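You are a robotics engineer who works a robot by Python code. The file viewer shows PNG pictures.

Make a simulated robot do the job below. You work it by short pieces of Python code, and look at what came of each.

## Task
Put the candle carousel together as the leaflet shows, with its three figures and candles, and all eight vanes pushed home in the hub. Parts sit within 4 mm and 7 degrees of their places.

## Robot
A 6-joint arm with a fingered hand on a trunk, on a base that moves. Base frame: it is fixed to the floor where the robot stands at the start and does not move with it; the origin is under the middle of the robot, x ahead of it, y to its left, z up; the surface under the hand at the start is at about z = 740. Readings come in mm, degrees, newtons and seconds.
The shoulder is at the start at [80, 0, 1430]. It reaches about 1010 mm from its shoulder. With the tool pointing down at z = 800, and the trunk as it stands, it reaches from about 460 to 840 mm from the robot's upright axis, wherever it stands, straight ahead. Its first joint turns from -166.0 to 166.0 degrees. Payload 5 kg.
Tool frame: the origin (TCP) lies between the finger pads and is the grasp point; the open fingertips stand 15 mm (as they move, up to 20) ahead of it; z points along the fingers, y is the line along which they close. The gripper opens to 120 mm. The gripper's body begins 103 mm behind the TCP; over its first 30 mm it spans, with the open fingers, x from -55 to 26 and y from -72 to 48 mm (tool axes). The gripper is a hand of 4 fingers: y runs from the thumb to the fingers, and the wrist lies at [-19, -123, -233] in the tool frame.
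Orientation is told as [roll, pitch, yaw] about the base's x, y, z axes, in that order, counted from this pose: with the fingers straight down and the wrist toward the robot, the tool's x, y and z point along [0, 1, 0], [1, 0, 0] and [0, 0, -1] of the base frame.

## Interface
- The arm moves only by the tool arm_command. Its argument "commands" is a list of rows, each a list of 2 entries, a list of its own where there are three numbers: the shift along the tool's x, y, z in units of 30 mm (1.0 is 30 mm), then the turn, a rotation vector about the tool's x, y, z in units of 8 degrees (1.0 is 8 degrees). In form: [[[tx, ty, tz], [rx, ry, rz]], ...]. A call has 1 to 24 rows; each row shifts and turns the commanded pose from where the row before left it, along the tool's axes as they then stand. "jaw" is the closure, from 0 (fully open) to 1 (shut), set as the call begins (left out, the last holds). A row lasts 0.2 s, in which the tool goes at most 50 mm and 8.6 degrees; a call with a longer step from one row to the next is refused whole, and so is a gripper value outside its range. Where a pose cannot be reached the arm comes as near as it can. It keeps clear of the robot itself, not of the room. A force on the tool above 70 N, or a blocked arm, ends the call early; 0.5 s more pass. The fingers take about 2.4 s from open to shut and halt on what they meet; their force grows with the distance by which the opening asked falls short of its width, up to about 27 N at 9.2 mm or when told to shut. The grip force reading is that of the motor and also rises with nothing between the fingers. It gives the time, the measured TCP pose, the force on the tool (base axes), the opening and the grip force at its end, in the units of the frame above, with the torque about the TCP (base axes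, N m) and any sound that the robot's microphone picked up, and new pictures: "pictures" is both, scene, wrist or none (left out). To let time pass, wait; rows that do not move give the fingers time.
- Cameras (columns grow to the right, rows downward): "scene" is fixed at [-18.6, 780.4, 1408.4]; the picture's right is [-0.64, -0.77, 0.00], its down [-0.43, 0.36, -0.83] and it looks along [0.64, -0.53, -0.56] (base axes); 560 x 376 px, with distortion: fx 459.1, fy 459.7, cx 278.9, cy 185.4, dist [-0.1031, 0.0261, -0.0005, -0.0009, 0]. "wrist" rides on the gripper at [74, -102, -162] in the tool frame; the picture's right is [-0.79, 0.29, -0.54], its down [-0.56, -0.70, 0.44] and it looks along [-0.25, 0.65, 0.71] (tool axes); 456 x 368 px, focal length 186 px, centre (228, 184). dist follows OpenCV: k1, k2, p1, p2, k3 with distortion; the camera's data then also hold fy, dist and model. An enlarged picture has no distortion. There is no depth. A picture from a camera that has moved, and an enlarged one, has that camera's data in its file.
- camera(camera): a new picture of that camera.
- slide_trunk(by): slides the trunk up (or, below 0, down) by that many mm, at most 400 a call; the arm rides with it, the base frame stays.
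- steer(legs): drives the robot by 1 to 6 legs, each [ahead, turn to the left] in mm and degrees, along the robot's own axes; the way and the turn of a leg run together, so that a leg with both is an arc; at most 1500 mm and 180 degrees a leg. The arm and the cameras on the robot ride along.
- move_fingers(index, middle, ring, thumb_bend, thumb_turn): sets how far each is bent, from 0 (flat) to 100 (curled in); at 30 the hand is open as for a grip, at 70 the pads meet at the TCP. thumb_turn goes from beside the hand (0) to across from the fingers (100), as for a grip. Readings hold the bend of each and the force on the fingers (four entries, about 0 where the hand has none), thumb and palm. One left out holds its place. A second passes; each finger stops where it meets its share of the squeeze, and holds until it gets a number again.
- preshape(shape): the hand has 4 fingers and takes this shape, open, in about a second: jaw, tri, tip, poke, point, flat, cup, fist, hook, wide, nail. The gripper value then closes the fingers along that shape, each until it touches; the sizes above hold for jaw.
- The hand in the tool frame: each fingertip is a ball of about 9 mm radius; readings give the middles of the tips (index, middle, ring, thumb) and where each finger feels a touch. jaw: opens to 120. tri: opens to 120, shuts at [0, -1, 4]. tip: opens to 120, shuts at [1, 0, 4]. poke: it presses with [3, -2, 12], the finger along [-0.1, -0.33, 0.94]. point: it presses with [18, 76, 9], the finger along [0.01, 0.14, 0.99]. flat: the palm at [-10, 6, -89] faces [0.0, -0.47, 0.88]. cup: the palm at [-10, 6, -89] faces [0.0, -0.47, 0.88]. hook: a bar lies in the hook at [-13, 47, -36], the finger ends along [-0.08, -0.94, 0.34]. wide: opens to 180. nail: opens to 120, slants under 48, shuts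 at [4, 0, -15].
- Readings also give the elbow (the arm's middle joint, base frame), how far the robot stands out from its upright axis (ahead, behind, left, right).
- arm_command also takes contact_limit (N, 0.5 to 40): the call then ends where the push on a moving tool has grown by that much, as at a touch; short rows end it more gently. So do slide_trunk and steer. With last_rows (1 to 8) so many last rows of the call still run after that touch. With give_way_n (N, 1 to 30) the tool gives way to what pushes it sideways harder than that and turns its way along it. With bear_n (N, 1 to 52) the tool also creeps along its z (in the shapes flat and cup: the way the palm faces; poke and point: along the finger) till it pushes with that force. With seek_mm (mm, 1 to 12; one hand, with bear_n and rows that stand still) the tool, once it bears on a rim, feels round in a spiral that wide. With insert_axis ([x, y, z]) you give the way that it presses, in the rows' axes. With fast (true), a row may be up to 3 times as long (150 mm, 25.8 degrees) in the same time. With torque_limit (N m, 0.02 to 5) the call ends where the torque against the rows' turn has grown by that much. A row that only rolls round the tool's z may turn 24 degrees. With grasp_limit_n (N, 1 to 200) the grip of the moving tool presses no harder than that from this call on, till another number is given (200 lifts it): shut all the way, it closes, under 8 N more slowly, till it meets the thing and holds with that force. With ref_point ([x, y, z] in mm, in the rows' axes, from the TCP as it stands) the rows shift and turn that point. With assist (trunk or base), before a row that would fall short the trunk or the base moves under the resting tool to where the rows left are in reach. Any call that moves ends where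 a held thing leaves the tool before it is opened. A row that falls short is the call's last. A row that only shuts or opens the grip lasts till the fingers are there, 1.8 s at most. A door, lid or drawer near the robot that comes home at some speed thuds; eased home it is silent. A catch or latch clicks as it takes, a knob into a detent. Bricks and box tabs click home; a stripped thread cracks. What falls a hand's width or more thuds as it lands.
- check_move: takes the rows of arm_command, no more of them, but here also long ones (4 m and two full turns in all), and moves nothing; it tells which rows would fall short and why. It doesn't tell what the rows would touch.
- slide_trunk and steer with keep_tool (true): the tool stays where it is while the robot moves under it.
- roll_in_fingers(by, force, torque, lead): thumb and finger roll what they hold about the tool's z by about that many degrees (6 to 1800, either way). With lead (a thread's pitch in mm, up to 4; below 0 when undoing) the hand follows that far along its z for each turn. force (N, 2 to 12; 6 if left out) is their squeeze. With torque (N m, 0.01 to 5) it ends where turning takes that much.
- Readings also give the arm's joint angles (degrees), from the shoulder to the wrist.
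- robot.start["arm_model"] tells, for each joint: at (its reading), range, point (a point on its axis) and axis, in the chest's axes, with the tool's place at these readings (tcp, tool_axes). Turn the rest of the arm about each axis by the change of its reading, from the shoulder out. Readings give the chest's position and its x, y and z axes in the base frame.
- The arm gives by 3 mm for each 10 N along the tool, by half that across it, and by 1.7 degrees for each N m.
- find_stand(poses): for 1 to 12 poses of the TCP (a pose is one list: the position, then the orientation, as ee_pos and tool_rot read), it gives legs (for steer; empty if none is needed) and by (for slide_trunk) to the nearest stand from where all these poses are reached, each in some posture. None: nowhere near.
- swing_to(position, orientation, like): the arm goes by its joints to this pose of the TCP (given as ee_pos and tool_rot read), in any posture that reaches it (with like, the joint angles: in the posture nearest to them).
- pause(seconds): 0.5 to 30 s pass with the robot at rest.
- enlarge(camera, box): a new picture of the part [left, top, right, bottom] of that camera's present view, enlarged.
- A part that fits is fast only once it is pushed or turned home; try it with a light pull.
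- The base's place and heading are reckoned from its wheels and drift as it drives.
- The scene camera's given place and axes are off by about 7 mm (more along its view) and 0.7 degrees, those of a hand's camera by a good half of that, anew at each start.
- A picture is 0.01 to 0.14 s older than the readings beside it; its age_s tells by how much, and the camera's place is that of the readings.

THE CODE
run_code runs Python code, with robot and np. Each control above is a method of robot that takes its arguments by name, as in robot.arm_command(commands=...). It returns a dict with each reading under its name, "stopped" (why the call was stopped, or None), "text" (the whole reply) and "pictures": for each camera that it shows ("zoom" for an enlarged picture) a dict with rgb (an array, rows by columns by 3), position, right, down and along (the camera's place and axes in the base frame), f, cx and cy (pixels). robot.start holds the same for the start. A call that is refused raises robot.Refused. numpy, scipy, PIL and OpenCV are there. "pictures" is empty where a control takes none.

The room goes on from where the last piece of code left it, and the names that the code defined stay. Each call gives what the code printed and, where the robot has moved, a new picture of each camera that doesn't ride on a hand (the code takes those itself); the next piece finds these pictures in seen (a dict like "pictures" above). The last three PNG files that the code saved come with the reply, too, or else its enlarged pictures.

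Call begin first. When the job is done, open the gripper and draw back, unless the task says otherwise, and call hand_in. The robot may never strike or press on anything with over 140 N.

Request:
begin()

```text
The code runs in /workdir/runs/start0.
clock: 0.0
ee_pos: [622.1, -193.5, 966.8]
tool_rot: [0.0, 0.0, 0.0]
force: [0.6, 0.4, 0.1]
moment: [0.01, 0.01, 0.02]
gripper_width: 119.7
finger_force: 0.2
shape: jaw
bend: [30.0, 30.0, 30.0, 30.0, 97.0]
finger forces: [0.1, 0.0, 0.0, 0.0, 0.0, 0.0]
fingertips: [[8.1, 67.8, 3.6], [-14.2, 68.9, 5.3], [-35.7, 68.4, -0.1], [0.3, -69.5, 2.0]]
joint angles: [26.9, 17.8, 0.0, 104.1, 15.8, -88.0, -22.6]
elbow: [223.1, -72.4, 1056.0]
trunk travel left (down, up): [-709.0, 131.0]
robot x, y, heading: [0.3, -0.1, 0.1]
stands out: [714.0, 296.0, 338.0, 338.0]
chest position: [0.2, -0.3, 1431.1]
chest axes: [[1.0, 0.0, -0.0001], [0.0, 1.0, 0.0001], [0.0001, -0.0001, 1.0]]
at 0 s; pictures: scene
```

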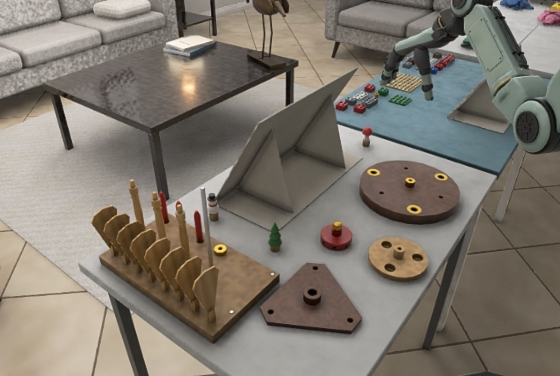

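```python
import numpy as np, cv2
from PIL import Image
print({k:v for k,v in robot.start.items() if k not in('pictures','text')})
p=robot.start['pictures']
for k,v in p.items(): print(k,{a:b for a,b in v.items() if a!='rgb'})
r=robot.camera(camera='wrist')
print(r['text'])
w=r['pictures']['wrist']; print({a:b for a,b in w.items() if a!='rgb'})
Image.fromarray(w['rgb']).resize((912,736),Image.LANCZOS).save('w.png')
r=robot.enlarge(camera='scene',box=[80,160,290,350]); Image.fromarray(r['pictures']['zoom']['rgb']).save('z1.png')
print({a:b for a,b in r['pictures']['zoom'].items() if a!='rgb'}, r['pictures']['zoom']['rgb'].shape)
r=robot.enlarge(camera='scene',box=[250,110,480,350]); Image.fromarray(r['pictures']['zoom']['rgb']).save('z2.png')
```

```text
{'stopped': None, 'clock': 0.0, 'ee_pos': [622.1, -193.5, 966.8], 'tool_rot': [0.0, 0.0, 0.0], 'force': [0.6, 0.4, 0.1], 'moment': [0.01, 0.01, 0.02], 'gripper_width': 119.7, 'finger_force': 0.2, 'shape': 'jaw', 'bend': [30.0, 30.0, 30.0, 30.0, 97.0], 'finger forces': [0.1, 0.0, 0.0, 0.0, 0.0, 0.0], 'fingertips': [[8.1, 67.8, 3.6], [-14.2, 68.9, 5.3], [-35.7, 68.4, -0.1], [0.3, -69.5, 2.0]], 'joint angles': [26.9, 17.8, 0.0, 104.1, 15.8, -88.0, -22.6], 'elbow': [223.1, -72.4, 1056.0], 'trunk travel left (down, up)': [-709.0, 131.0], 'robot x, y, heading': [0.3, -0.1, 0.1], 'stands out': [714.0, 296.0, 338.0, 338.0], 'chest position': [0.2, -0.3, 1431.1], 'chest axes': [[1.0, 0.0, -0.0001], [0.0, 1.0, 0.0001], [0.0001, -0.0001, 1.0]], 'arm_model': {'at': [26.91, 17.77, 0.0, 104.06, 15.81, -88.01, -22.63], 'range': [[-164.0, 164.0], [-66.0, 124.0], [0.0, 0.0], [2.0, 147.0], [-164.0, 164.0], [-115.0, 115.0], [-172.0, 172.0]], 'point': [[79.9, 0.1, 105.1], [79.9, 0.1, 0.1], [113.1, -16.8, -116.2], [223.6, -72.9, -375.8], [324.2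, -123.9, -351.3], [499.3, -212.8, -229.4], [541.4, -212.8, -285.3]], 'axis': [[0.0001, -0.0001, -1.0], [-0.4527, -0.8917, 0.0], [0.0, 0.0, 0.0], [-0.4527, -0.8917, 0.0], [0.7575, -0.3845, 0.5275], [-0.3074, -0.923, -0.2314], [0.6019, -0.0002, -0.7986]], 'slides': [False, False, False, False, False, False, False], 'tcp': [622.2, -193.4, -462.4], 'tool_axes': [[0.0002, 1.0, -0.0002], [1.0, -0.0002, 0.0001], [0.0001, -0.0002, -1.0]]}}
scene {'position': array([ -18.6,  780.4, 1408.4]), 'right': array([-0.6395, -0.7688,  0.    ]), 'down': array([-0.4288,  0.3567, -0.83  ]), 'along': array([ 0.6381, -0.5308, -0.5578]), 'f': 459.1, 'cx': 278.9, 'cy': 185.4, 'fy': 459.7, 'dist': array([-0.1031,  0.0261, -0.0005, -0.0009,  0.    ]), 'model': 'radial', 'age_s': 0.028}
wrist {'position': array([ 521.3, -121.2, 1130. ]), 'right': array([ 0.2879, -0.7889,  0.5428]), 'down': array([-0.6995, -0.5604, -0.4434]), 'along': array([ 0.6541, -0.2521, -0.7132]), 'f': 186.1, 'cx': 228.0, 'cy': 184.0, 'age_s': 0.02}
taken
{'position': array([ 521.3, -121.2, 1130. ]), 'right': array([ 0.2879, -0.7889,  0.5428]), 'down': array([-0.6995, -0.5604, -0.4434]), 'along': array([ 0.6541, -0.2521, -0.7132]), 'f': 186.1, 'cx': 228.0, 'cy': 184.0, 'age_s': 0.02}
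{'position': array([ -18.6,  780.4, 1408.4]), 'right': array([-0.6395, -0.7688,  0.    ]), 'down': array([-0.4288,  0.3567, -0.83  ]), 'along': array([ 0.6381, -0.5308, -0.5578]), 'f': 881.4, 'cx': 466.0, 'cy': 49.5, 'age_s': 0.028} (375, 560, 3)
at 0 s; pictures: w.png, z1.png, z2.png
```

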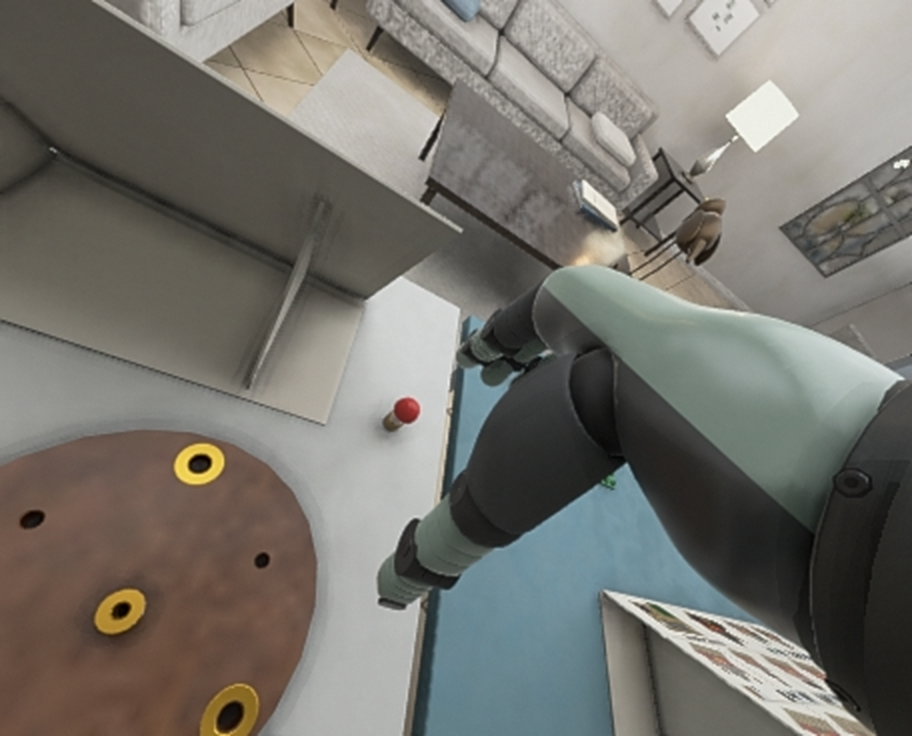

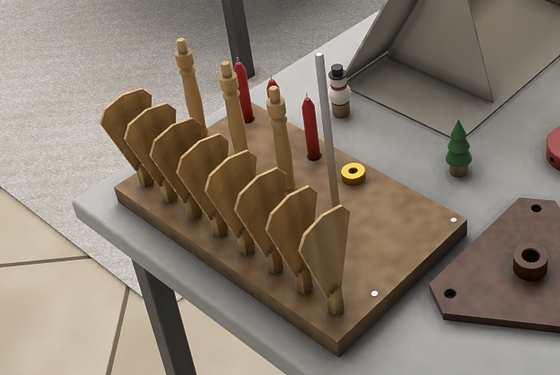

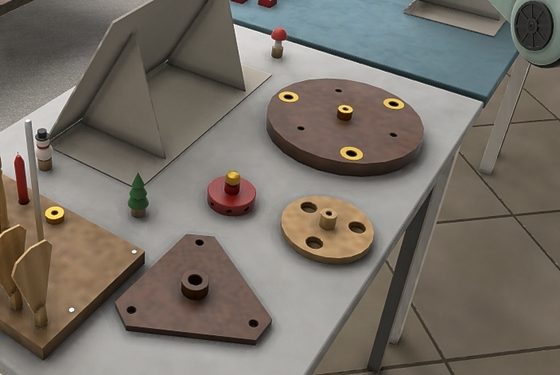

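```python
from scipy.spatial.transform import Rotation as Rot
np.set_printoptions(precision=1,suppress=True,linewidth=150)
R0=np.array([[0,1,0],[1,0,0],[0,0,-1.]]).T
def rpy2R(rpy): return Rot.from_euler('xyz',rpy,degrees=True).as_matrix()@R0
def R2rpy(R): return Rot.from_matrix(R@R0.T).as_euler('xyz',degrees=True)
def ray(c,u,v):
    fy=c.get('fy',c['f'])
    if 'dist' in c and c['dist'] is not None:
        K=np.array([[c['f'],0,c['cx']],[0,fy,c['cy']],[0,0,1.]])
        x,y=cv2.undistortPoints(np.array([[[u,v]]],float),K,np.array(c['dist'],float))[0,0]
    else: x,y=(u-c['cx'])/c['f'],(v-c['cy'])/fy
    d=x*np.array(c['right'])+y*np.array(c['down'])+np.array(c['along'])
    return np.array(c['position'],float),d/np.linalg.norm(d)
def onz(c,u,v,z):
    o,d=ray(c,u,v); return o+d*(z-o[2])/d[2]
def proj(c,P):
    P=np.atleast_2d(np.array(P,float))-c['position']
    X=P@c['right'];Y=P@c['down'];Z=P@c['along']
    x,y=X/Z,Y/Z
    if 'dist' in c and c['dist'] is not None:
        k1,k2,p1,p2,k3=c['dist']; r2=x*x+y*y; s=1+k1*r2+k2*r2*r2+k3*r2**3
        x,y=x*s+2*p1*x*y+p2*(r2+2*x*x),y*s+p1*(r2+2*y*y)+2*p2*x*y
    return np.stack([c['cx']+c['f']*x,c['cy']+c.get('fy',c['f'])*y],-1).squeeze()
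def tri(obs):
    A=np.zeros((3,3));b=np.zeros(3);rs=[]
    for c,u,v in obs:
        o,d=ray(c,u,v);M=np.eye(3)-np.outer(d,d);A+=M;b+=M@o;rs.append((o,M))
    P=np.linalg.solve(A,b)
    return P,np.array([np.linalg.norm(M@(P-o)) for o,M in rs])
S0=robot.start['pictures']['scene']; W0=w
print('base ctr',tri([(S0,410,181.5),(W0,60,305)]))
print('mush top',tri([(S0,367,131),(W0,203,205)]))
print('stand corner',tri([(S0,357,68),(W0,231,115)]))
print('stand foot corner',tri([(S0,362,158),(W0,163,212)]))
for n,(u,v) in dict(tableFL=(79,264),tableNR=(497,175),tableN=(383,375),base=(410,190),disc=(398,260),hub=(336,238),tree=(275,250),snow=(214,218),tri=(312,305),rack1=(212,343),rack2=(280,283),rack3=(100,265),st1=(281,229),st2=(217,203),st3=(362,158),mush=(366,146)).items():
    print(n,onz(S0,u,v,740),onz(S0,u,v,760))
```

```text
base ctr (array([509.1, -96.6, 770.1]), array([2.9, 2.9]))
mush top (array([ 751.5, -208. ,  778.7]), array([4.3, 4.3]))
stand corner (array([ 756.8, -135.8,  991.3]), array([0.2, 0.2]))
stand foot corner (array([ 710.2, -145.2,  728.4]), array([3.2, 3.2]))
tableFL [787.3 660.2 740. ] [763.2 663.8 760. ]
tableNR [ 399.1 -352.9  740. ] [ 386.6 -319.   760. ]
tableN [208.3 369.3 740. ] [201.5 381.6 760. ]
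base [ 512.  -103.5  740. ] [496.1 -77.  760. ]
disc [366.8 131.3 740. ] [355.2 150.7 760. ]
hub [502.4 180.9 740. ] [486.8 198.8 760. ]
tree [559.1 310.8 740. ] [541.8 324.8 760. ]
snow [738.  350.7 740. ] [715.4 363.6 760. ]
tri [394.4 355.3 740. ] [382.  368.1 760. ]
rack1 [442.  548.9 740. ] [428.2 555.9 760. ]
rack2 [477.1 365.1 740. ] [462.3 377.6 760. ]
rack3 [756.  625.7 740. ] [732.8 630.4 760. ]
st1 [605.5 254.9 740. ] [586.9 270.7 760. ]
st2 [784.  311.9 740. ] [760.  325.9 760. ]
st3 [ 701.6 -129.7  740. ] [ 680.  -102.5  760. ]
mush [ 741.5 -192.8  740. ] [ 718.8 -163.6  760. ]
at 0 s; pictures: none, as the robot has not moved
```

```python
import time, pickle
ST={'r':robot.start}
def upd(r):
    if 'ee_pos' in r: ST['r']=r
    return r
def pose():
    r=ST['r']; return np.array(r['ee_pos'],float), rpy2R(r['tool_rot'])
def brief(r=None):
    r=r or ST['r']
    print('t',r.get('clock'),'pos',r['ee_pos'],'rot',r['tool_rot'],'F',r['force'],'M',r['moment'],'w',r['gripper_width'],'gf',r['finger_force'],'stop',r['stopped'], 'snd',r.get('sound'))
def rows_to(p0,Ra,p1,Rb,step=40,astep=8,n=None):
    dR=Rot.from_matrix(Ra.T@Rb).as_rotvec(); ang=np.degrees(np.linalg.norm(dR))
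    if n is None: n=max(1,int(np.ceil(max(np.linalg.norm(p1-p0)/step,ang/astep))))
    rows=[];R=Ra.copy()
    for i in range(n):
        d=R.T@(p1-p0)/n
        rows.append([list(map(float,d/30)),list(map(float,np.degrees(dR)/n/8))])
        R=R@Rot.from_rotvec(dR/n).as_matrix()
    return rows
def chk(p1,R1,n=None):
    p0,Ra=pose()
    if np.shape(R1)==(3,): R1=rpy2R(R1)
    rows=rows_to(p0,Ra,np.array(p1,float),R1,n=n or 12)
    return robot.check_move(commands=rows)
r=chk([560,0,1080],[0,0,0]); print(r)
r=chk([520,250,1080],[0,0,20]); print(r['text'])
print(robot.find_stand(poses=[[355,150,780,0,0,20],[500,-90,780,0,0,0],[730,600,800,0,0,30],[440,520,800,0,0,45]])['text'])
r=robot.enlarge(camera='scene',box=[200,50,380,240]); Image.fromarray(r['pictures']['zoom']['rgb']).save('z1.png')
r=robot.enlarge(camera='scene',box=[340,100,560,376]); Image.fromarray(r['pictures']['zoom']['rgb']).save('z2.png')
```

```text
{'stopped': None, 'text': 'every row is in reach\nfingertips at the last pose, as now bent (base frame): [[628.0, 8.0, 1076.0], [629.0, -14.0, 1075.0], [629.0, -36.0, 1080.0], [491.0, 0.0, 1078.0]]', 'every row is in reach': '', 'fingertips at the last pose, as now bent (base frame)': [[628.0, 8.0, 1076.0], [629.0, -14.0, 1075.0], [629.0, -36.0, 1080.0], [491.0, 0.0, 1078.0]], 'pictures': {}}
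every row is in reach
fingertips at the last pose, as now bent (base frame): [[581.0, 281.0, 1076.0], [589.0, 260.0, 1075.0], [597.0, 240.0, 1080.0], [455.0, 226.0, 1078.0]]
legs: [[0.0, 45.0], [212.1, 0.0], [0.0, -45.0]]
by: -100.0
at 0 s; pictures: scene, z1.png, z2.png
```

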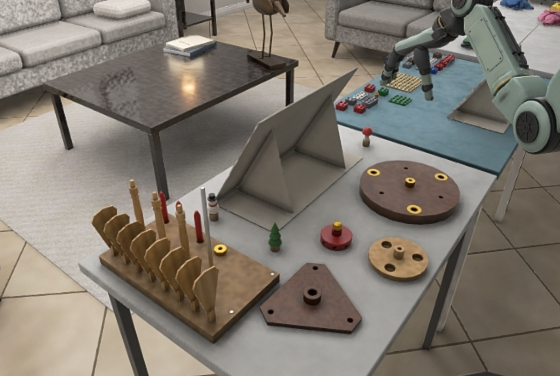

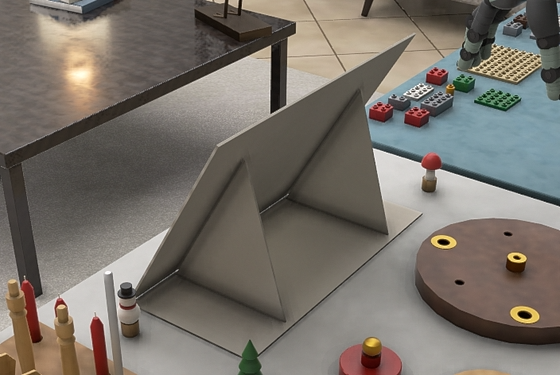

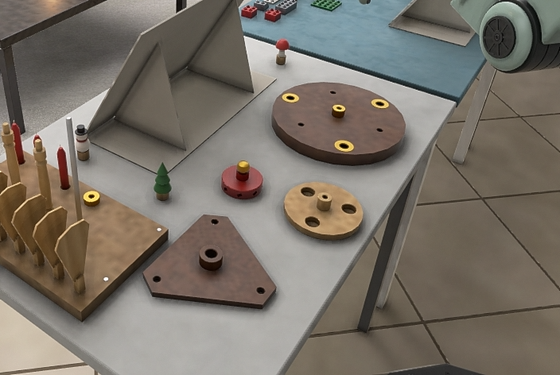

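```python
def cmd(rows,**kw):
    r=upd(robot.arm_command(commands=rows,**kw))
    if r['stopped']: print('STOPPED:',r['stopped'])
    for k in r:
        if 'sound' in k or 'heard' in k or 'micro' in k: print('SOUND',k,r[k])
    return r
def goto(p1,R1=None,step=40,astep=8,check=True,**kw):
    p0,Ra=pose(); p1=np.array(p1,float)
    if R1 is None: R1=Ra
    if np.shape(R1)==(3,): R1=rpy2R(R1)
    rows=rows_to(p0,Ra,p1,R1,step,astep)
    if check and 'assist' not in kw:
        c=robot.check_move(commands=rows if len(rows)<=24 else rows_to(p0,Ra,p1,R1,n=24))
        if 'every row is in reach' not in c['text']:
            raise RuntimeError('unreachable: '+c['text'])
    for i in range(0,len(rows),24):
        r=cmd(rows[i:i+24],**kw)
        if r['stopped']: break
    return r
PICS={}
def wpic(name=None,scale=2,save=True):
    c=robot.camera(camera='wrist')['pictures']['wrist']; c['pose']=pose()
    if name:
        PICS[name]=c
        if save: Image.fromarray(c['rgb']).resize((456*scale,368*scale),Image.LANCZOS).save(name+'.png')
    return c
def zoom(cam,box,name,scale=1,save=True):
    c=robot.enlarge(camera=cam,box=[float(b) for b in box])['pictures']['zoom']; c['pose']=pose(); c['cam']=cam
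    PICS[name]=c
    if save:
        im=Image.fromarray(c['rgb'])
        if scale!=1: im=im.resize((int(im.width*scale),int(im.height*scale)),Image.LANCZOS)
        im.save(name+'.png')
    return c
goto([600,-193,1090],[0,0,0]); brief()
goto([560,50,1090],[0,0,20]); brief(); wpic('a')
goto([520,300,1090],[0,0,50]); brief(); wpic('b')
print(ST['r']['text'])
```

```text
t 1.3 pos [600.1, -193.4, 1090.3] rot [0.0, -0.1, 0.0] F [-0.1, -0.1, 0.4] M [0.0, -0.02, 0.01] w 119.8 gf 0.0 stop None snd None
t 3.3 pos [558.5, 51.5, 1093.2] rot [-0.1, 0.3, 20.0] F [-0.4, 0.3, 0.4] M [0.02, 0.02, 0.01] w 119.8 gf 0.0 stop None snd None
t 5.3 pos [521.9, 297.6, 1086.9] rot [-0.2, -0.4, 49.7] F [-0.2, 0.2, -0.6] M [0.01, 0.03, 0.02] w 119.8 gf 0.0 stop None snd None
clock: 5.3
ee_pos: [521.9, 297.6, 1086.9]
tool_rot: [-0.2, -0.4, 49.7]
force: [-0.2, 0.2, -0.6]
moment: [0.01, 0.03, 0.02]
gripper_width: 119.8
finger_force: 0.0
shape: jaw
bend: [30.0, 30.0, 30.0, 30.0, 97.0]
finger forces: [0.1, 0.0, 0.0, 0.0, 0.1, 0.0]
fingertips: [[8.1, 67.8, 3.6], [-14.2, 68.9, 5.3], [-35.7, 68.4, -0.1], [0.3, -69.5, 2.0]]
joint angles: [-26.9, 22.3, 0.0, 121.7, 14.1, -108.3, -14.0]
elbow: [252.6, 86.0, 1069.8]
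joints allow a turn about the tool's z of: [60.0, -30.0]
trunk travel left (down, up): [-709.0, 131.0]
robot x, y, heading: [0.3, -0.1, 0.1]
stands out: [611.0, 296.0, 369.0, 338.0]
chest position: [-0.6, -0.3, 1430.9]
chest axes: [[1.0, 0.0, 0.0], [0.0, 1.0, 0.0005], [0.0, -0.0005, 1.0]]
at 5 s; pictures: scene, a.png, b.png
```

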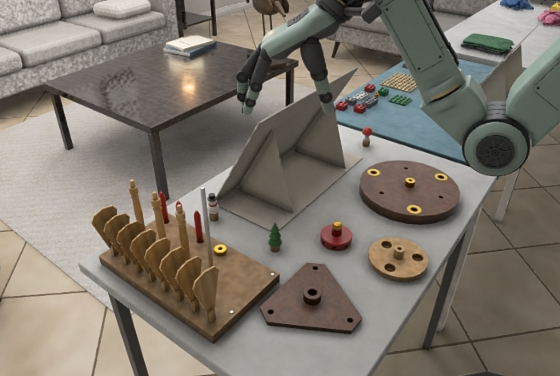

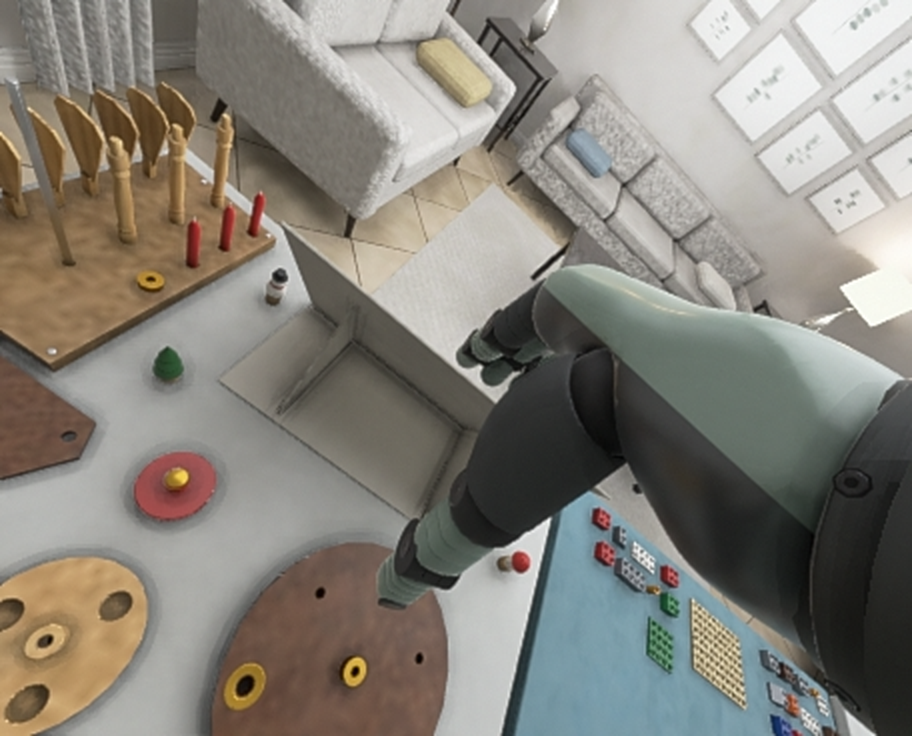

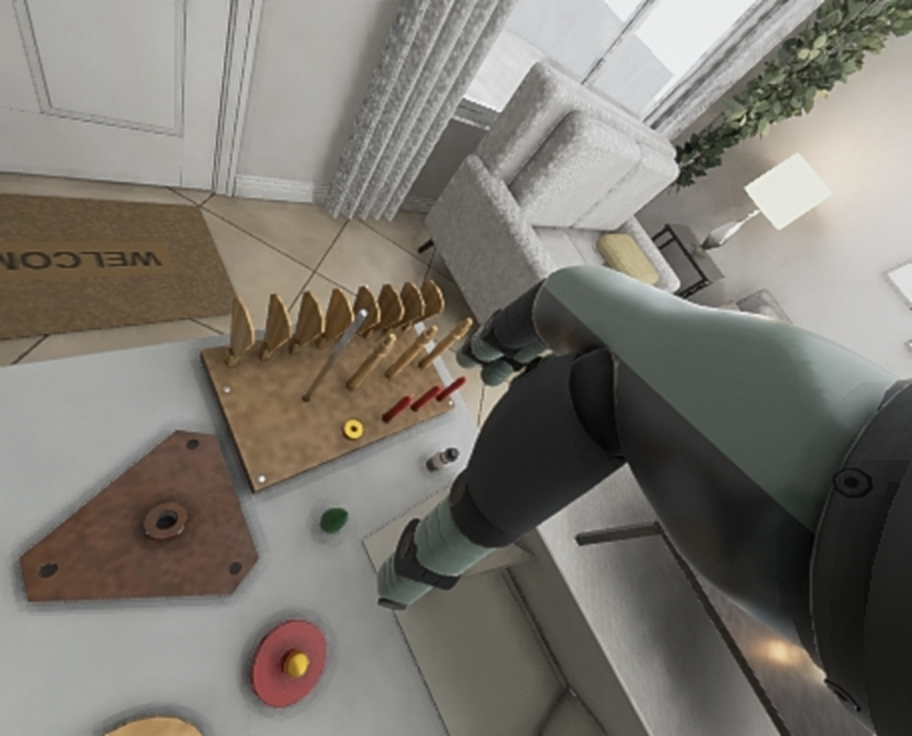

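```python
from scipy.optimize import least_squares
AM=robot.start['arm_model']
JI=[0,1,3,4,5,6]
Q0=np.array(AM['at']);PT=np.array(AM['point']);AX=np.array(AM['axis']);RG=np.array(AM['range'])
TCP0=np.array(AM['tcp']);TA0=np.array(AM['tool_axes']).T
def rotm(a,t):
    K=np.array([[0,-a[2],a[1]],[a[2],0,-a[0]],[-a[1],a[0],0]]);return np.eye(3)+np.sin(t)*K+(1-np.cos(t))*K@K
def fk(q,chest=None,pts=False):
    R=np.eye(3);t=np.zeros(3);P=[]
    for i in JI:
        Ri=rotm(AX[i]/np.linalg.norm(AX[i]),np.radians(q[i]-Q0[i]));ti=PT[i]-Ri@PT[i]
        P.append(R@PT[i]+t)
        t=R@ti+t;R=R@Ri
    p=R@TCP0+t;Rt=R@TA0
    if chest is None: chest=cur_chest()
    cp,cR=chest
    if pts: return cR@p+cp,cR@Rt,np.array([cR@x+cp for x in P])
    return cR@p+cp,cR@Rt
def cur_chest(dz=0):
    r=ST['r'];return np.array(r['chest position'])+[0,0,dz],np.array(r['chest axes']).T
p,R=fk(ST['r']['joint angles']);print(p,R2rpy(R),pose()[0])
def ik(p,R,q0=None,chest=None,margin=0):
    if np.shape(R)==(3,): R=rpy2R(R)
    q0=np.array(ST['r']['joint angles'] if q0 is None else q0,float)
    def f(x):
        q=np.zeros(7);q[JI]=x;pp,RR=fk(q,chest)
        return np.r_[pp-p,200*Rot.from_matrix(R.T@RR).as_rotvec()]
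    lo=RG[JI,0]+margin;hi=RG[JI,1]-margin
    s=least_squares(f,np.clip(q0[JI],lo+.01,hi-.01),bounds=(lo,hi),max_nfev=60)
    q=np.zeros(7);q[JI]=s.x
    return q,np.linalg.norm(s.fun)
CAMP=np.array([74,-102,-162.]);CAMR=np.array([[-0.79,0.29,-0.54],[-0.56,-0.70,0.44],[-0.25,0.65,0.71]]).T
p0=np.array(robot.start['ee_pos']);Ra=rpy2R(robot.start['tool_rot'])
CAMP=Ra.T@(W0['position']-p0);CAMR=Ra.T@np.array([W0['right'],W0['down'],W0['along']]).T
print(CAMP,np.round(CAMR,3).tolist())
A,B=PICS['a'],PICS['b']
print('stand top left',tri([(S0,258,122),(A,141,111)]))
print('stand foot near-left',tri([(S0,281,229),(A,110,190),(B,182,270)]))
print('snow top',tri([(S0,213,196),(A,140,137),(B,226,227)]))
print('rod top',tri([(S0,203,188),(A,6,40),(B,181,157)]))
print('washer',tri([(S0,221,248),(A,75,140),(B,176,214)]))
print('rack corner dot',tri([(S0,274,275),(A,26,175.5),(B,131,239.5)]))
```

```text
[ 521.5  297.2 1089. ] [-0.2 -0.3 49.6] [ 521.9  297.6 1086.9]
[  72.3 -100.8 -163.2] [[-0.789, -0.56, -0.252], [0.288, -0.7, 0.654], [-0.543, 0.443, 0.713]]
stand top left (array([646.7, 278.1, 998. ]), array([4.2, 4.2]))
stand foot near-left (array([598. , 262.7, 747.1]), array([1.7, 3. , 4.3]))
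snow top (array([738. , 343.9, 796.4]), array([4.9, 1.3, 3.7]))
rod top (array([555.9, 466.3, 967.2]), array([4.7, 0.8, 4.2]))
washer (array([608.1, 411.2, 764.5]), array([5.2, 2.7, 3.8]))
rack corner dot (array([489.9, 367.4, 752.5]), array([2.2, 0.6, 1.9]))
at 5 s; pictures: none, as the robot has not moved
```

```python
def camfrom(p,R):
    M=R@CAMR
    return dict(position=p+R@CAMP,right=M[:,0],down=M[:,1],along=M[:,2],f=186.1,cx=228.,cy=184.)
LC=np.array([[757,-136,995],[647,278,995],[785,312,745],[895,-100,745.]]);LCen=LC.mean(0)
Ln=np.cross(LC[1]-LC[0],LC[3]-LC[0]);Ln/=np.linalg.norm(Ln);Ln*=np.sign(Ln[0]);print(Ln*100)
handpoly=np.array([[185,305],[235,215],[265,180],[225,185],[230,160],[275,128],[456,185],[456,368],[400,368],[310,240],[230,295]],np.float32)
rng=np.random.default_rng(0)
def score(q,dz):
    p,R,P=fk(q,cur_chest(dz),True);c=camfrom(p,R)
    v=c['position']-LCen;d=np.linalg.norm(v);cosn=v@Ln/d
    G=np.array([LC[0]+(LC[1]-LC[0])*a+(LC[3]-LC[0])*b for a in(0,.25,.5,.75,1) for b in (0,.5,1)])
    Z=(G-c['position'])@c['along']
    if Z.min()<20: return -10
    uv=proj(c,G);pen=0
    for u,v_ in uv:
        pen+=max(0,5-u,u-451,5-v_,v_-363)/100
        pen+=max(0,cv2.pointPolygonTest(handpoly,(float(u),float(v_)),True)+3)/100
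    H=np.array([p+R@np.array(h) for h in [[0,80,15],[0,-80,15],[-45,80,15],[74,-102,-162],[-19,-123,-233]]])
    pen+=max(0,1070-H[:,2].min())/30+max(0,1100-P[3:,2].min())/30
    return cosn-pen-d/1500
from scipy.optimize import minimize
res=[]
qc=np.array(ST['r']['joint angles'])
t0=time.time()
for k in range(25):
    x0=np.array([rng.uniform(-40,20),rng.uniform(30,90),rng.uniform(10,70),rng.uniform(-150,150),rng.uniform(-100,100),rng.uniform(-160,160)])
    def f(x):
        q=np.zeros(7);q[JI]=x
        return -score(q,0)+np.sum(np.maximum(0,RG[JI,0]+8-x)+np.maximum(0,x-RG[JI,1]+8))
    best=min([x0]+[np.array([rng.uniform(-40,20),rng.uniform(30,90),rng.uniform(10,70),rng.uniform(-150,150),rng.uniform(-100,100),rng.uniform(-160,160)]) for _ in range(60)],key=f)
    s=minimize(f,best,method='Nelder-Mead',options=dict(maxfev=400,initial_simplex=np.vstack([best,best+np.eye(6)*12])))
    q=np.zeros(7);q[JI]=s.x;res.append((-s.fun,q))
    if time.time()-t0>40:break
res.sort(key=lambda a:-a[0])
for sc,q in res[:10]:
    p,R=fk(q);print(round(sc,2),q,p,R2rpy(R),camfrom(p,R)['position'])
```

```text
[83.9 22.3 49.6]
0.3 [ -25.3   84.5    0.    10.2   -2.7 -107.   128. ] [ 740.8  322.8 1156.9] [  -8.9   27.  -107.9] [ 839.5  313.7 1336.3]
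0.27 [-18.5  77.3   0.   15.2 156.   73.6  40.9] [ 926.9  138.5 1154. ] [ 15.6  65.9 173.2] [ 804.5  127.2 1318. ]
0.26 [  -5.3   82.5    0.    10.    -0.9 -106.9  108.8] [ 790.1   95.3 1132.8] [ -15.5   30.5 -112.3] [ 901.2   67.8 1302.9]
0.25 [ -16.2   65.1    0.    42.2  -20.6  -84.9 -156.2] [ 920.5  116.2 1157.1] [  21.1   64.5 -173. ] [ 804.9   93.4 1324.9]
0.22 [ -14.7   62.8    0.    51.6  -19.3  -88.3 -164. ] [ 921.8  103.1 1189.1] [  24.3   65.9 -165.5] [ 803.6   73.9 1354. ]
0.19 [-26.8  85.5   0.   10.2 139.   74.1  21.4] [ 937.2  227.2 1283.5] [  63.9   56.4 -121.3] [ 809.   237.4 1443.1]
0.19 [  13.9   76.1    0.    22.9   12.8 -105.1   59.6] [ 793.8  -74.1 1143.5] [  2.1  50.9 -69.4] [ 878.6 -111.6 1326.3]
0.19 [-25.5  78.5   0.   25.2 -36.1 -89.1  25.3] [ 833.3  221.1 1199.9] [-24.4   5.5 -13.3] [ 777.3  371.3 1327.6]
0.15 [ -9.8  94.7   0.   10.6  -7.5 -88.1  -0.7] [ 847.6  117.  1293.7] [-7.9 19.6  5.8] [ 794.4  206.1 1470.5]
0.13 [-14.   83.5   0.   40.2 -12.6 -93.5  12.6] [ 874.3  168.8 1336.8] [-3.8  4.7 -4.2] [ 793.2  257.9 1502.7]
at 5 s; pictures: none, as the robot has not moved
```

```python
goto([600,250,1170],[0,0,20]);brief()
q=res[2][1].copy();q[3]=14;q[1]=80;p,R=fk(q);print(p,R2rpy(R))
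r=upd(robot.swing_to(position=list(map(float,p)),orientation=list(map(float,R2rpy(R))),like=list(map(float,q))));brief();print(r['joint angles'])
c=wpic('l0')
print(proj(c,LC))
```

```text
Traceback (most recent call last):
  File "code7", line 2, in <module>
    goto([600,250,1170],[0,0,20]);brief()
    ~~~~^^^^^^^^^^^^^^^^^^^^^^^^^
  File "code4", line 16, in goto
    raise RuntimeError('unreachable: '+c['text'])
RuntimeError: unreachable: would fall short: row 4 (row 4: joint 5 at its end (1 is at the shoulder); short by 9.0 mm and 2.0 degrees; the last pose is in reach with the trunk moved by 50.0 mm; with assist the robot looks for a place from which the rows are in reach)
fingertips at the last pose, as now bent (base frame): [[661.0, 283.0, 1166.0], [670.0, 263.0, 1165.0], [678.0, 242.0, 1170.0], [536.0, 228.0, 1169.0]]
at 5 s; pictures: scene
```

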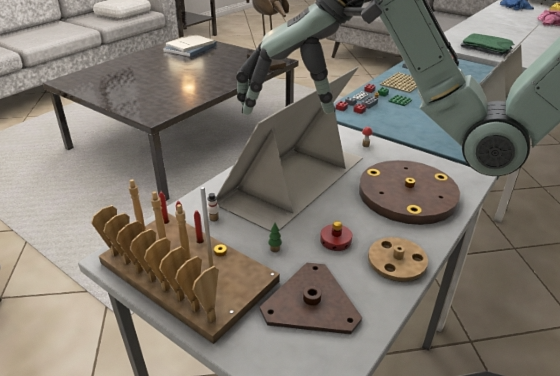

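```python
goto([640,250,1170],[0,-12,20]);brief()
q=res[2][1].copy();q[3]=14;q[1]=80;p,R=fk(q);print(p,R2rpy(R))
r=upd(robot.swing_to(position=list(map(float,p)),orientation=list(map(float,R2rpy(R))),like=list(map(float,q))));brief();print(r['joint angles'])
c=wpic('l0')
print(proj(c,LC))
```

```text
t 6.7 pos [641.5, 249.9, 1169.5] rot [-0.1, -11.7, 20.4] F [-0.6, 0.4, 0.5] M [-0.02, 0.01, -0.02] w 119.8 gf 0.1 stop None snd None
[ 796.2   96.9 1121.6] [ -13.9   31.2 -111.5]
t 12.2 pos [795.8, 97.1, 1120.8] rot [-14.0, 31.1, -111.4] F [-0.1, 0.1, 1.1] M [-0.01, -0.02, 0.0] w 119.8 gf 0.1 stop None snd None
[-5.3, 78.6, 0.0, 17.2, -0.9, -108.7, 108.8]
[[255.7  87.9]
 [228.  308.1]
 [142.2 257.3]
 [156.7 102.6]]
at 12 s; pictures: scene, l0.png
```

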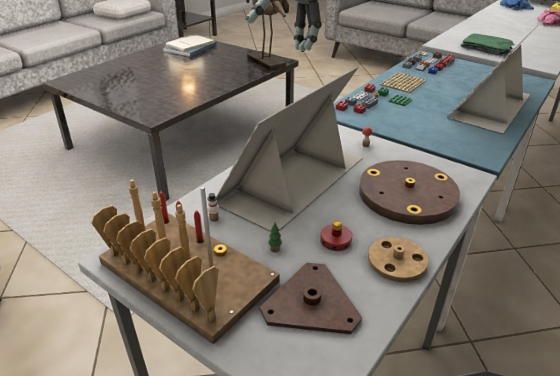

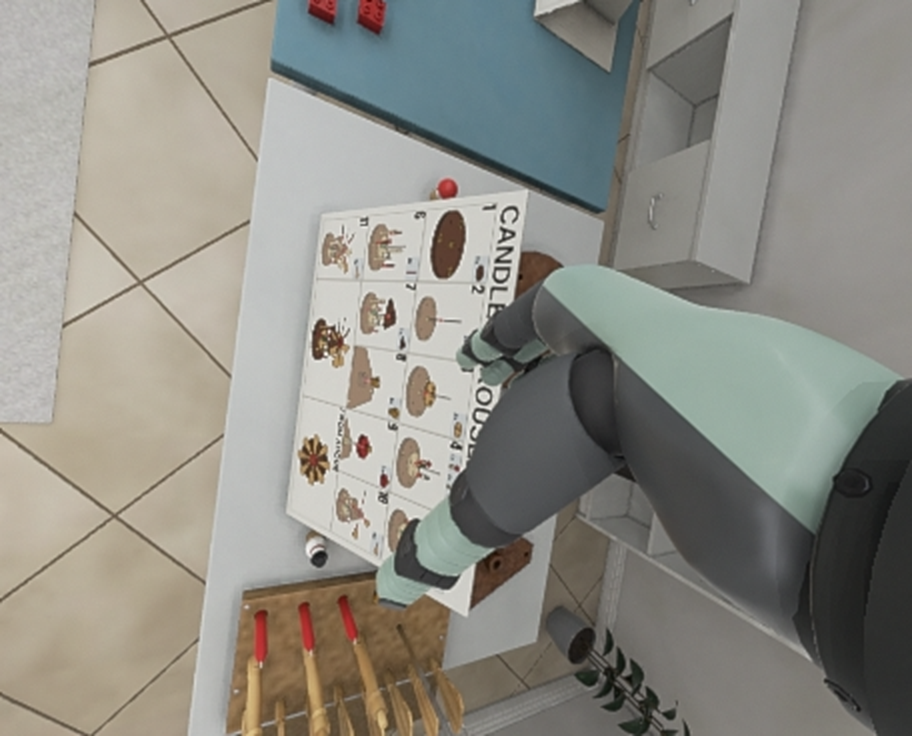

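```python
def mosaic(c,corners,W=2100,H=1400,tile=(76,61)):
    corners=np.array(corners,np.float32)
    Hm=cv2.getPerspectiveTransform(corners,np.array([[0,0],[W,0],[W,H],[0,H]],np.float32))
    out=np.zeros((H,W,3),np.uint8)
    x0,y0=corners.min(0)-2;x1,y1=corners.max(0)+2
    for x in np.arange(x0,x1,tile[0]-4):
        for y in np.arange(y0,y1,tile[1]-4):
            xx=min(max(x,0),456-tile[0]);yy=min(max(y,0),368-tile[1])
            z=zoom('wrist',[xx,yy,xx+tile[0],yy+tile[1]],'tmp',save=False)
            s=c['f']/z['f'];A=np.array([[s,0,c['cx']-z['cx']*s],[0,s,c['cy']-z['cy']*s],[0,0,1]])
            wv=cv2.warpPerspective(z['rgb'],Hm@A,(W,H),flags=cv2.INTER_CUBIC)
            m=np.zeros(z['rgb'].shape[:2],np.uint8);m[3:-3,3:-3]=255
            m=cv2.warpPerspective(m,Hm@A,(W,H),flags=cv2.INTER_NEAREST)>0
            out[m]=wv[m]
    return out
M0=mosaic(c,[[263.5,95],[233.5,307],[143.5,256],[161,106.5]])
Image.fromarray(M0).resize((1500,1000),Image.LANCZOS).save('leaf0.png')
print({a:b for a,b in PICS['tmp'].items() if a!='rgb'},PICS['tmp']['rgb'].shape)
```

```text
{'position': array([ 903.5,   69.7, 1292.9]), 'right': array([-0.8, -0.3,  0.5]), 'down': array([-0.3,  0.9,  0.1]), 'along': array([-0.5, -0.1, -0.9]), 'f': 1116.6, 'cx': 87.0, 'cy': -479.0, 'age_s': 0.047, 'pose': (array([ 795.8,   97.1, 1120.8]), array([[ 0.9, -0.3, -0. ],
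       [-0.2, -0.8,  0.6],
       [-0.2, -0.5, -0.8]])), 'cam': 'wrist'} (368, 456, 3)
at 12 s; pictures: leaf0.png
```

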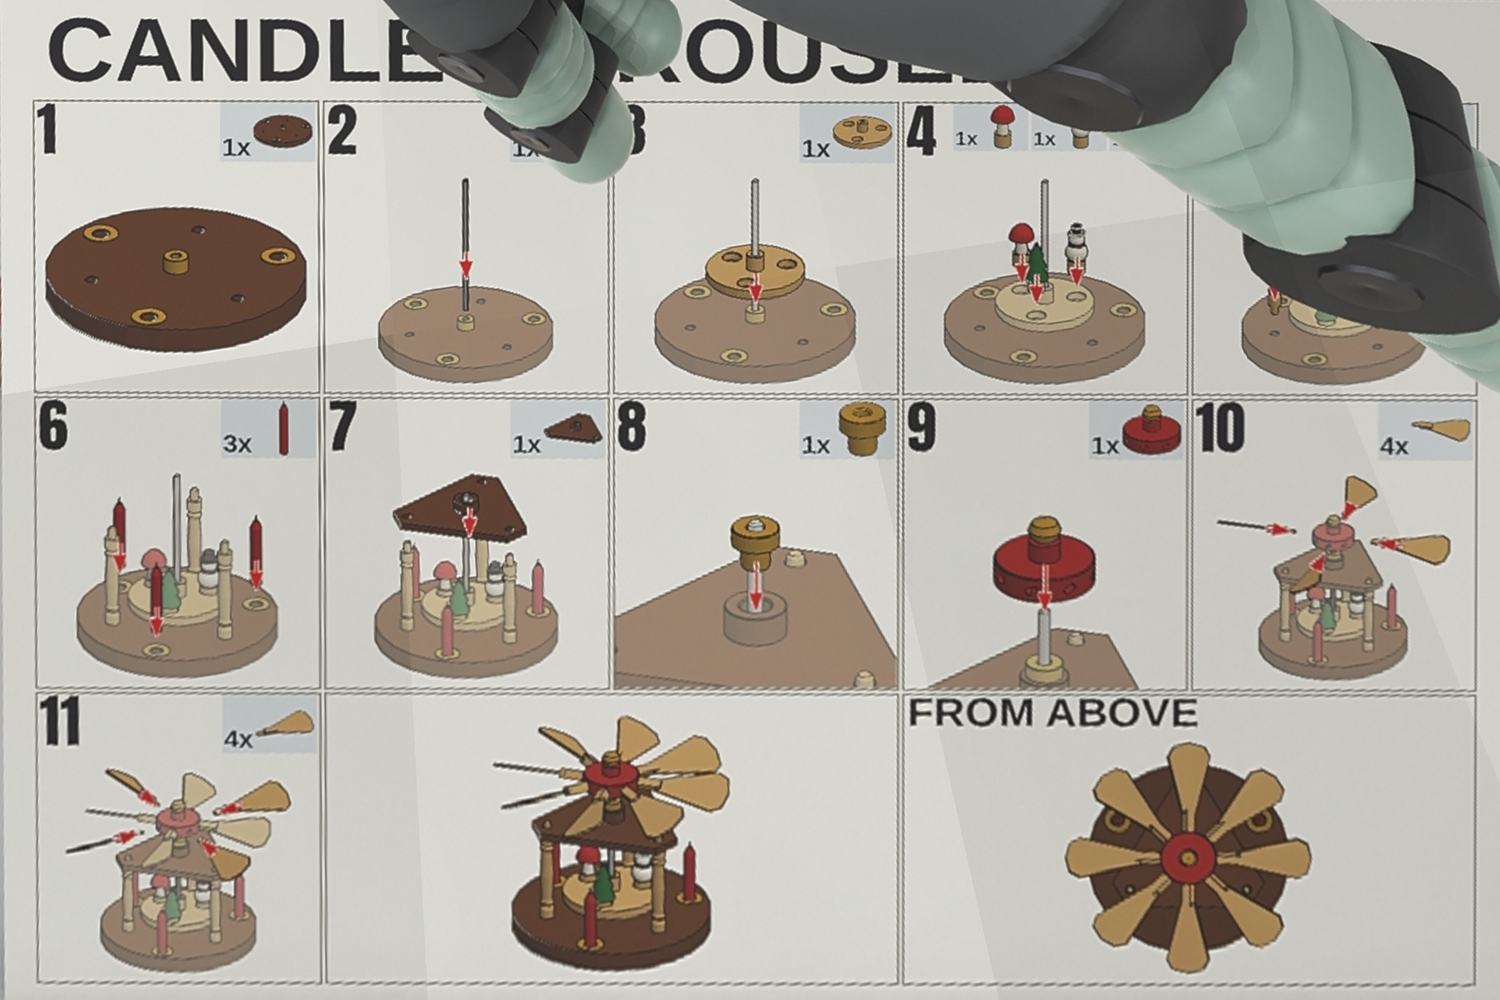

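```python
L0=c
p,R=pose()
upd(robot.slide_trunk(by=-100,keep_tool=True));brief();print(ST['r']['joint angles'],ST['r']['elbow'])
p,R=pose()
for d in ([20,130,-40],[0,130,-40],[-20,130,-40]):
    print(ik(p+d,R))
```

```text
t 14.3 pos [795.8, 96.2, 1122.3] rot [-13.9, 31.1, -111.4] F [0.2, -0.1, 0.6] M [0.04, -0.02, 0.01] w 119.8 gf 0.0 stop None snd None
[-5.4, 86.5, 0.0, 15.8, -1.0, -115.2, 108.7] [487.9, 36.6, 1347.9]
(array([ -14.6,   85.3,    0. ,   11.9,    1.3, -104.6,  119. ]), np.float64(24.22960822512529))
(array([ -14.9,   85.3,    0. ,   11.9,    1.4, -107.2,  119.1]), np.float64(12.552962023395292))
(array([ -15.4,   85.3,    0. ,   11.9,    1.4, -109.8,  119.3]), np.float64(0.8824654994754972))
at 14 s; pictures: scene
```

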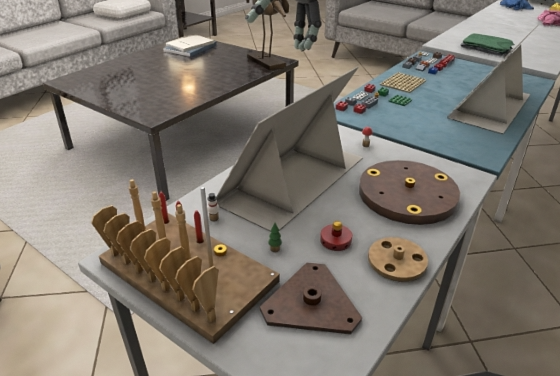

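```python
def jpath(q1,n=None,dz=0):
    q0=np.array(ST['r']['joint angles']);q1=np.array(q1,float)
    if n is None:
        pa,Ra=fk(q0);L=0;An=0
        for s in np.linspace(0,1,21)[1:]:
            pb,Rb=fk(q0+(q1-q0)*s);L=max(L,np.linalg.norm(pb-pa));An=max(An,np.degrees(Rot.from_matrix(Ra.T@Rb).magnitude()));pa,Ra=pb,Rb
        n=max(1,int(np.ceil(max(L*20/40,An*20/7.5))))
    P=[fk(q0+(q1-q0)*s) for s in np.linspace(0,1,n+1)]
    rows=[]
    for (pa,Ra),(pb,Rb) in zip(P[:-1],P[1:]): rows+=rows_to(pa,Ra,pb,Rb,n=1)
    return rows,P
def jmove(q1,**kw):
    rows,P=jpath(q1)
    for i in range(0,len(rows),24):
        r=cmd(rows[i:i+24],**kw)
        if r['stopped']:break
    return r
q1=[-20,84,0,12,0,-104,112]
p,R=fk(q1);print(p,R2rpy(R),camfrom(p,R)['position'])
LC=None
# leaflet corners: plane through the triangulated top corners and the foot
tl=tri([(S0,357,68),(W0,231,115),(L0,263.5,95)]);tr=tri([(S0,258,122),(A,141,111),(L0,233.5,307)]);print(tl,tr)
bl=onz(L0,161,106.5,742);br=onz(L0,143.5,256,742);print(bl,br)
LC=np.array([tl[0],tr[0],br,bl])
print(proj(camfrom(p,R),LC))
rows,P=jpath(q1);print([x[0] for x in P])
```

```text
[ 772.   286.2 1065.2] [ -8.9  33.7 -97.2] [ 868.   274.8 1245.9]
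(array([ 743.8, -130.2,  998.6]), array([6.9, 4.9, 4.7])) (array([ 642.8,  275.6, 1000.4]), array([7.1, 2.7, 5.1]))
[881.8 -97.1 742. ] [782.4 309.1 742. ]
[[346.   11.3]
 [273.9 240.6]
 [171.8 193.7]
 [222.3  47.2]]
[array([ 795.9,   97.5, 1121.7]), array([ 795.7,  128.9, 1112.1]), array([ 794. ,  160.3, 1102.6]), array([ 790.8,  191.9, 1093.2]), array([ 786. ,  223.4, 1083.8]), array([ 779.8,  254.9, 1074.5]), array([ 772. ,  286.2, 1065.2])]
at 14 s; pictures: none, as the robot has not moved
```

```python
jmove(q1);brief()
c=wpic('l1');uv=proj(c,LC);print(uv)
M1=mosaic(c,uv+np.array([[3,-3],[3,3],[-3,3],[-3,-3]]),W=2400,H=1600)
Image.fromarray(M1[:, 1200:]).save('leaf1.png')
Image.fromarray(M1[1000:, :1500]).save('leaf2.png')
```

```text
t 16.0 pos [773.2, 285.5, 1067.2] rot [-8.9, 33.6, -97.2] F [-0.3, -0.5, 0.6] M [0.0, 0.02, 0.02] w 119.9 gf 0.1 stop None snd None
[[346.5  11.9]
 [275.3 240.7]
 [173.  194.1]
 [222.9  48. ]]
at 16 s; pictures: scene, l1.png, leaf1.png, leaf2.png
```

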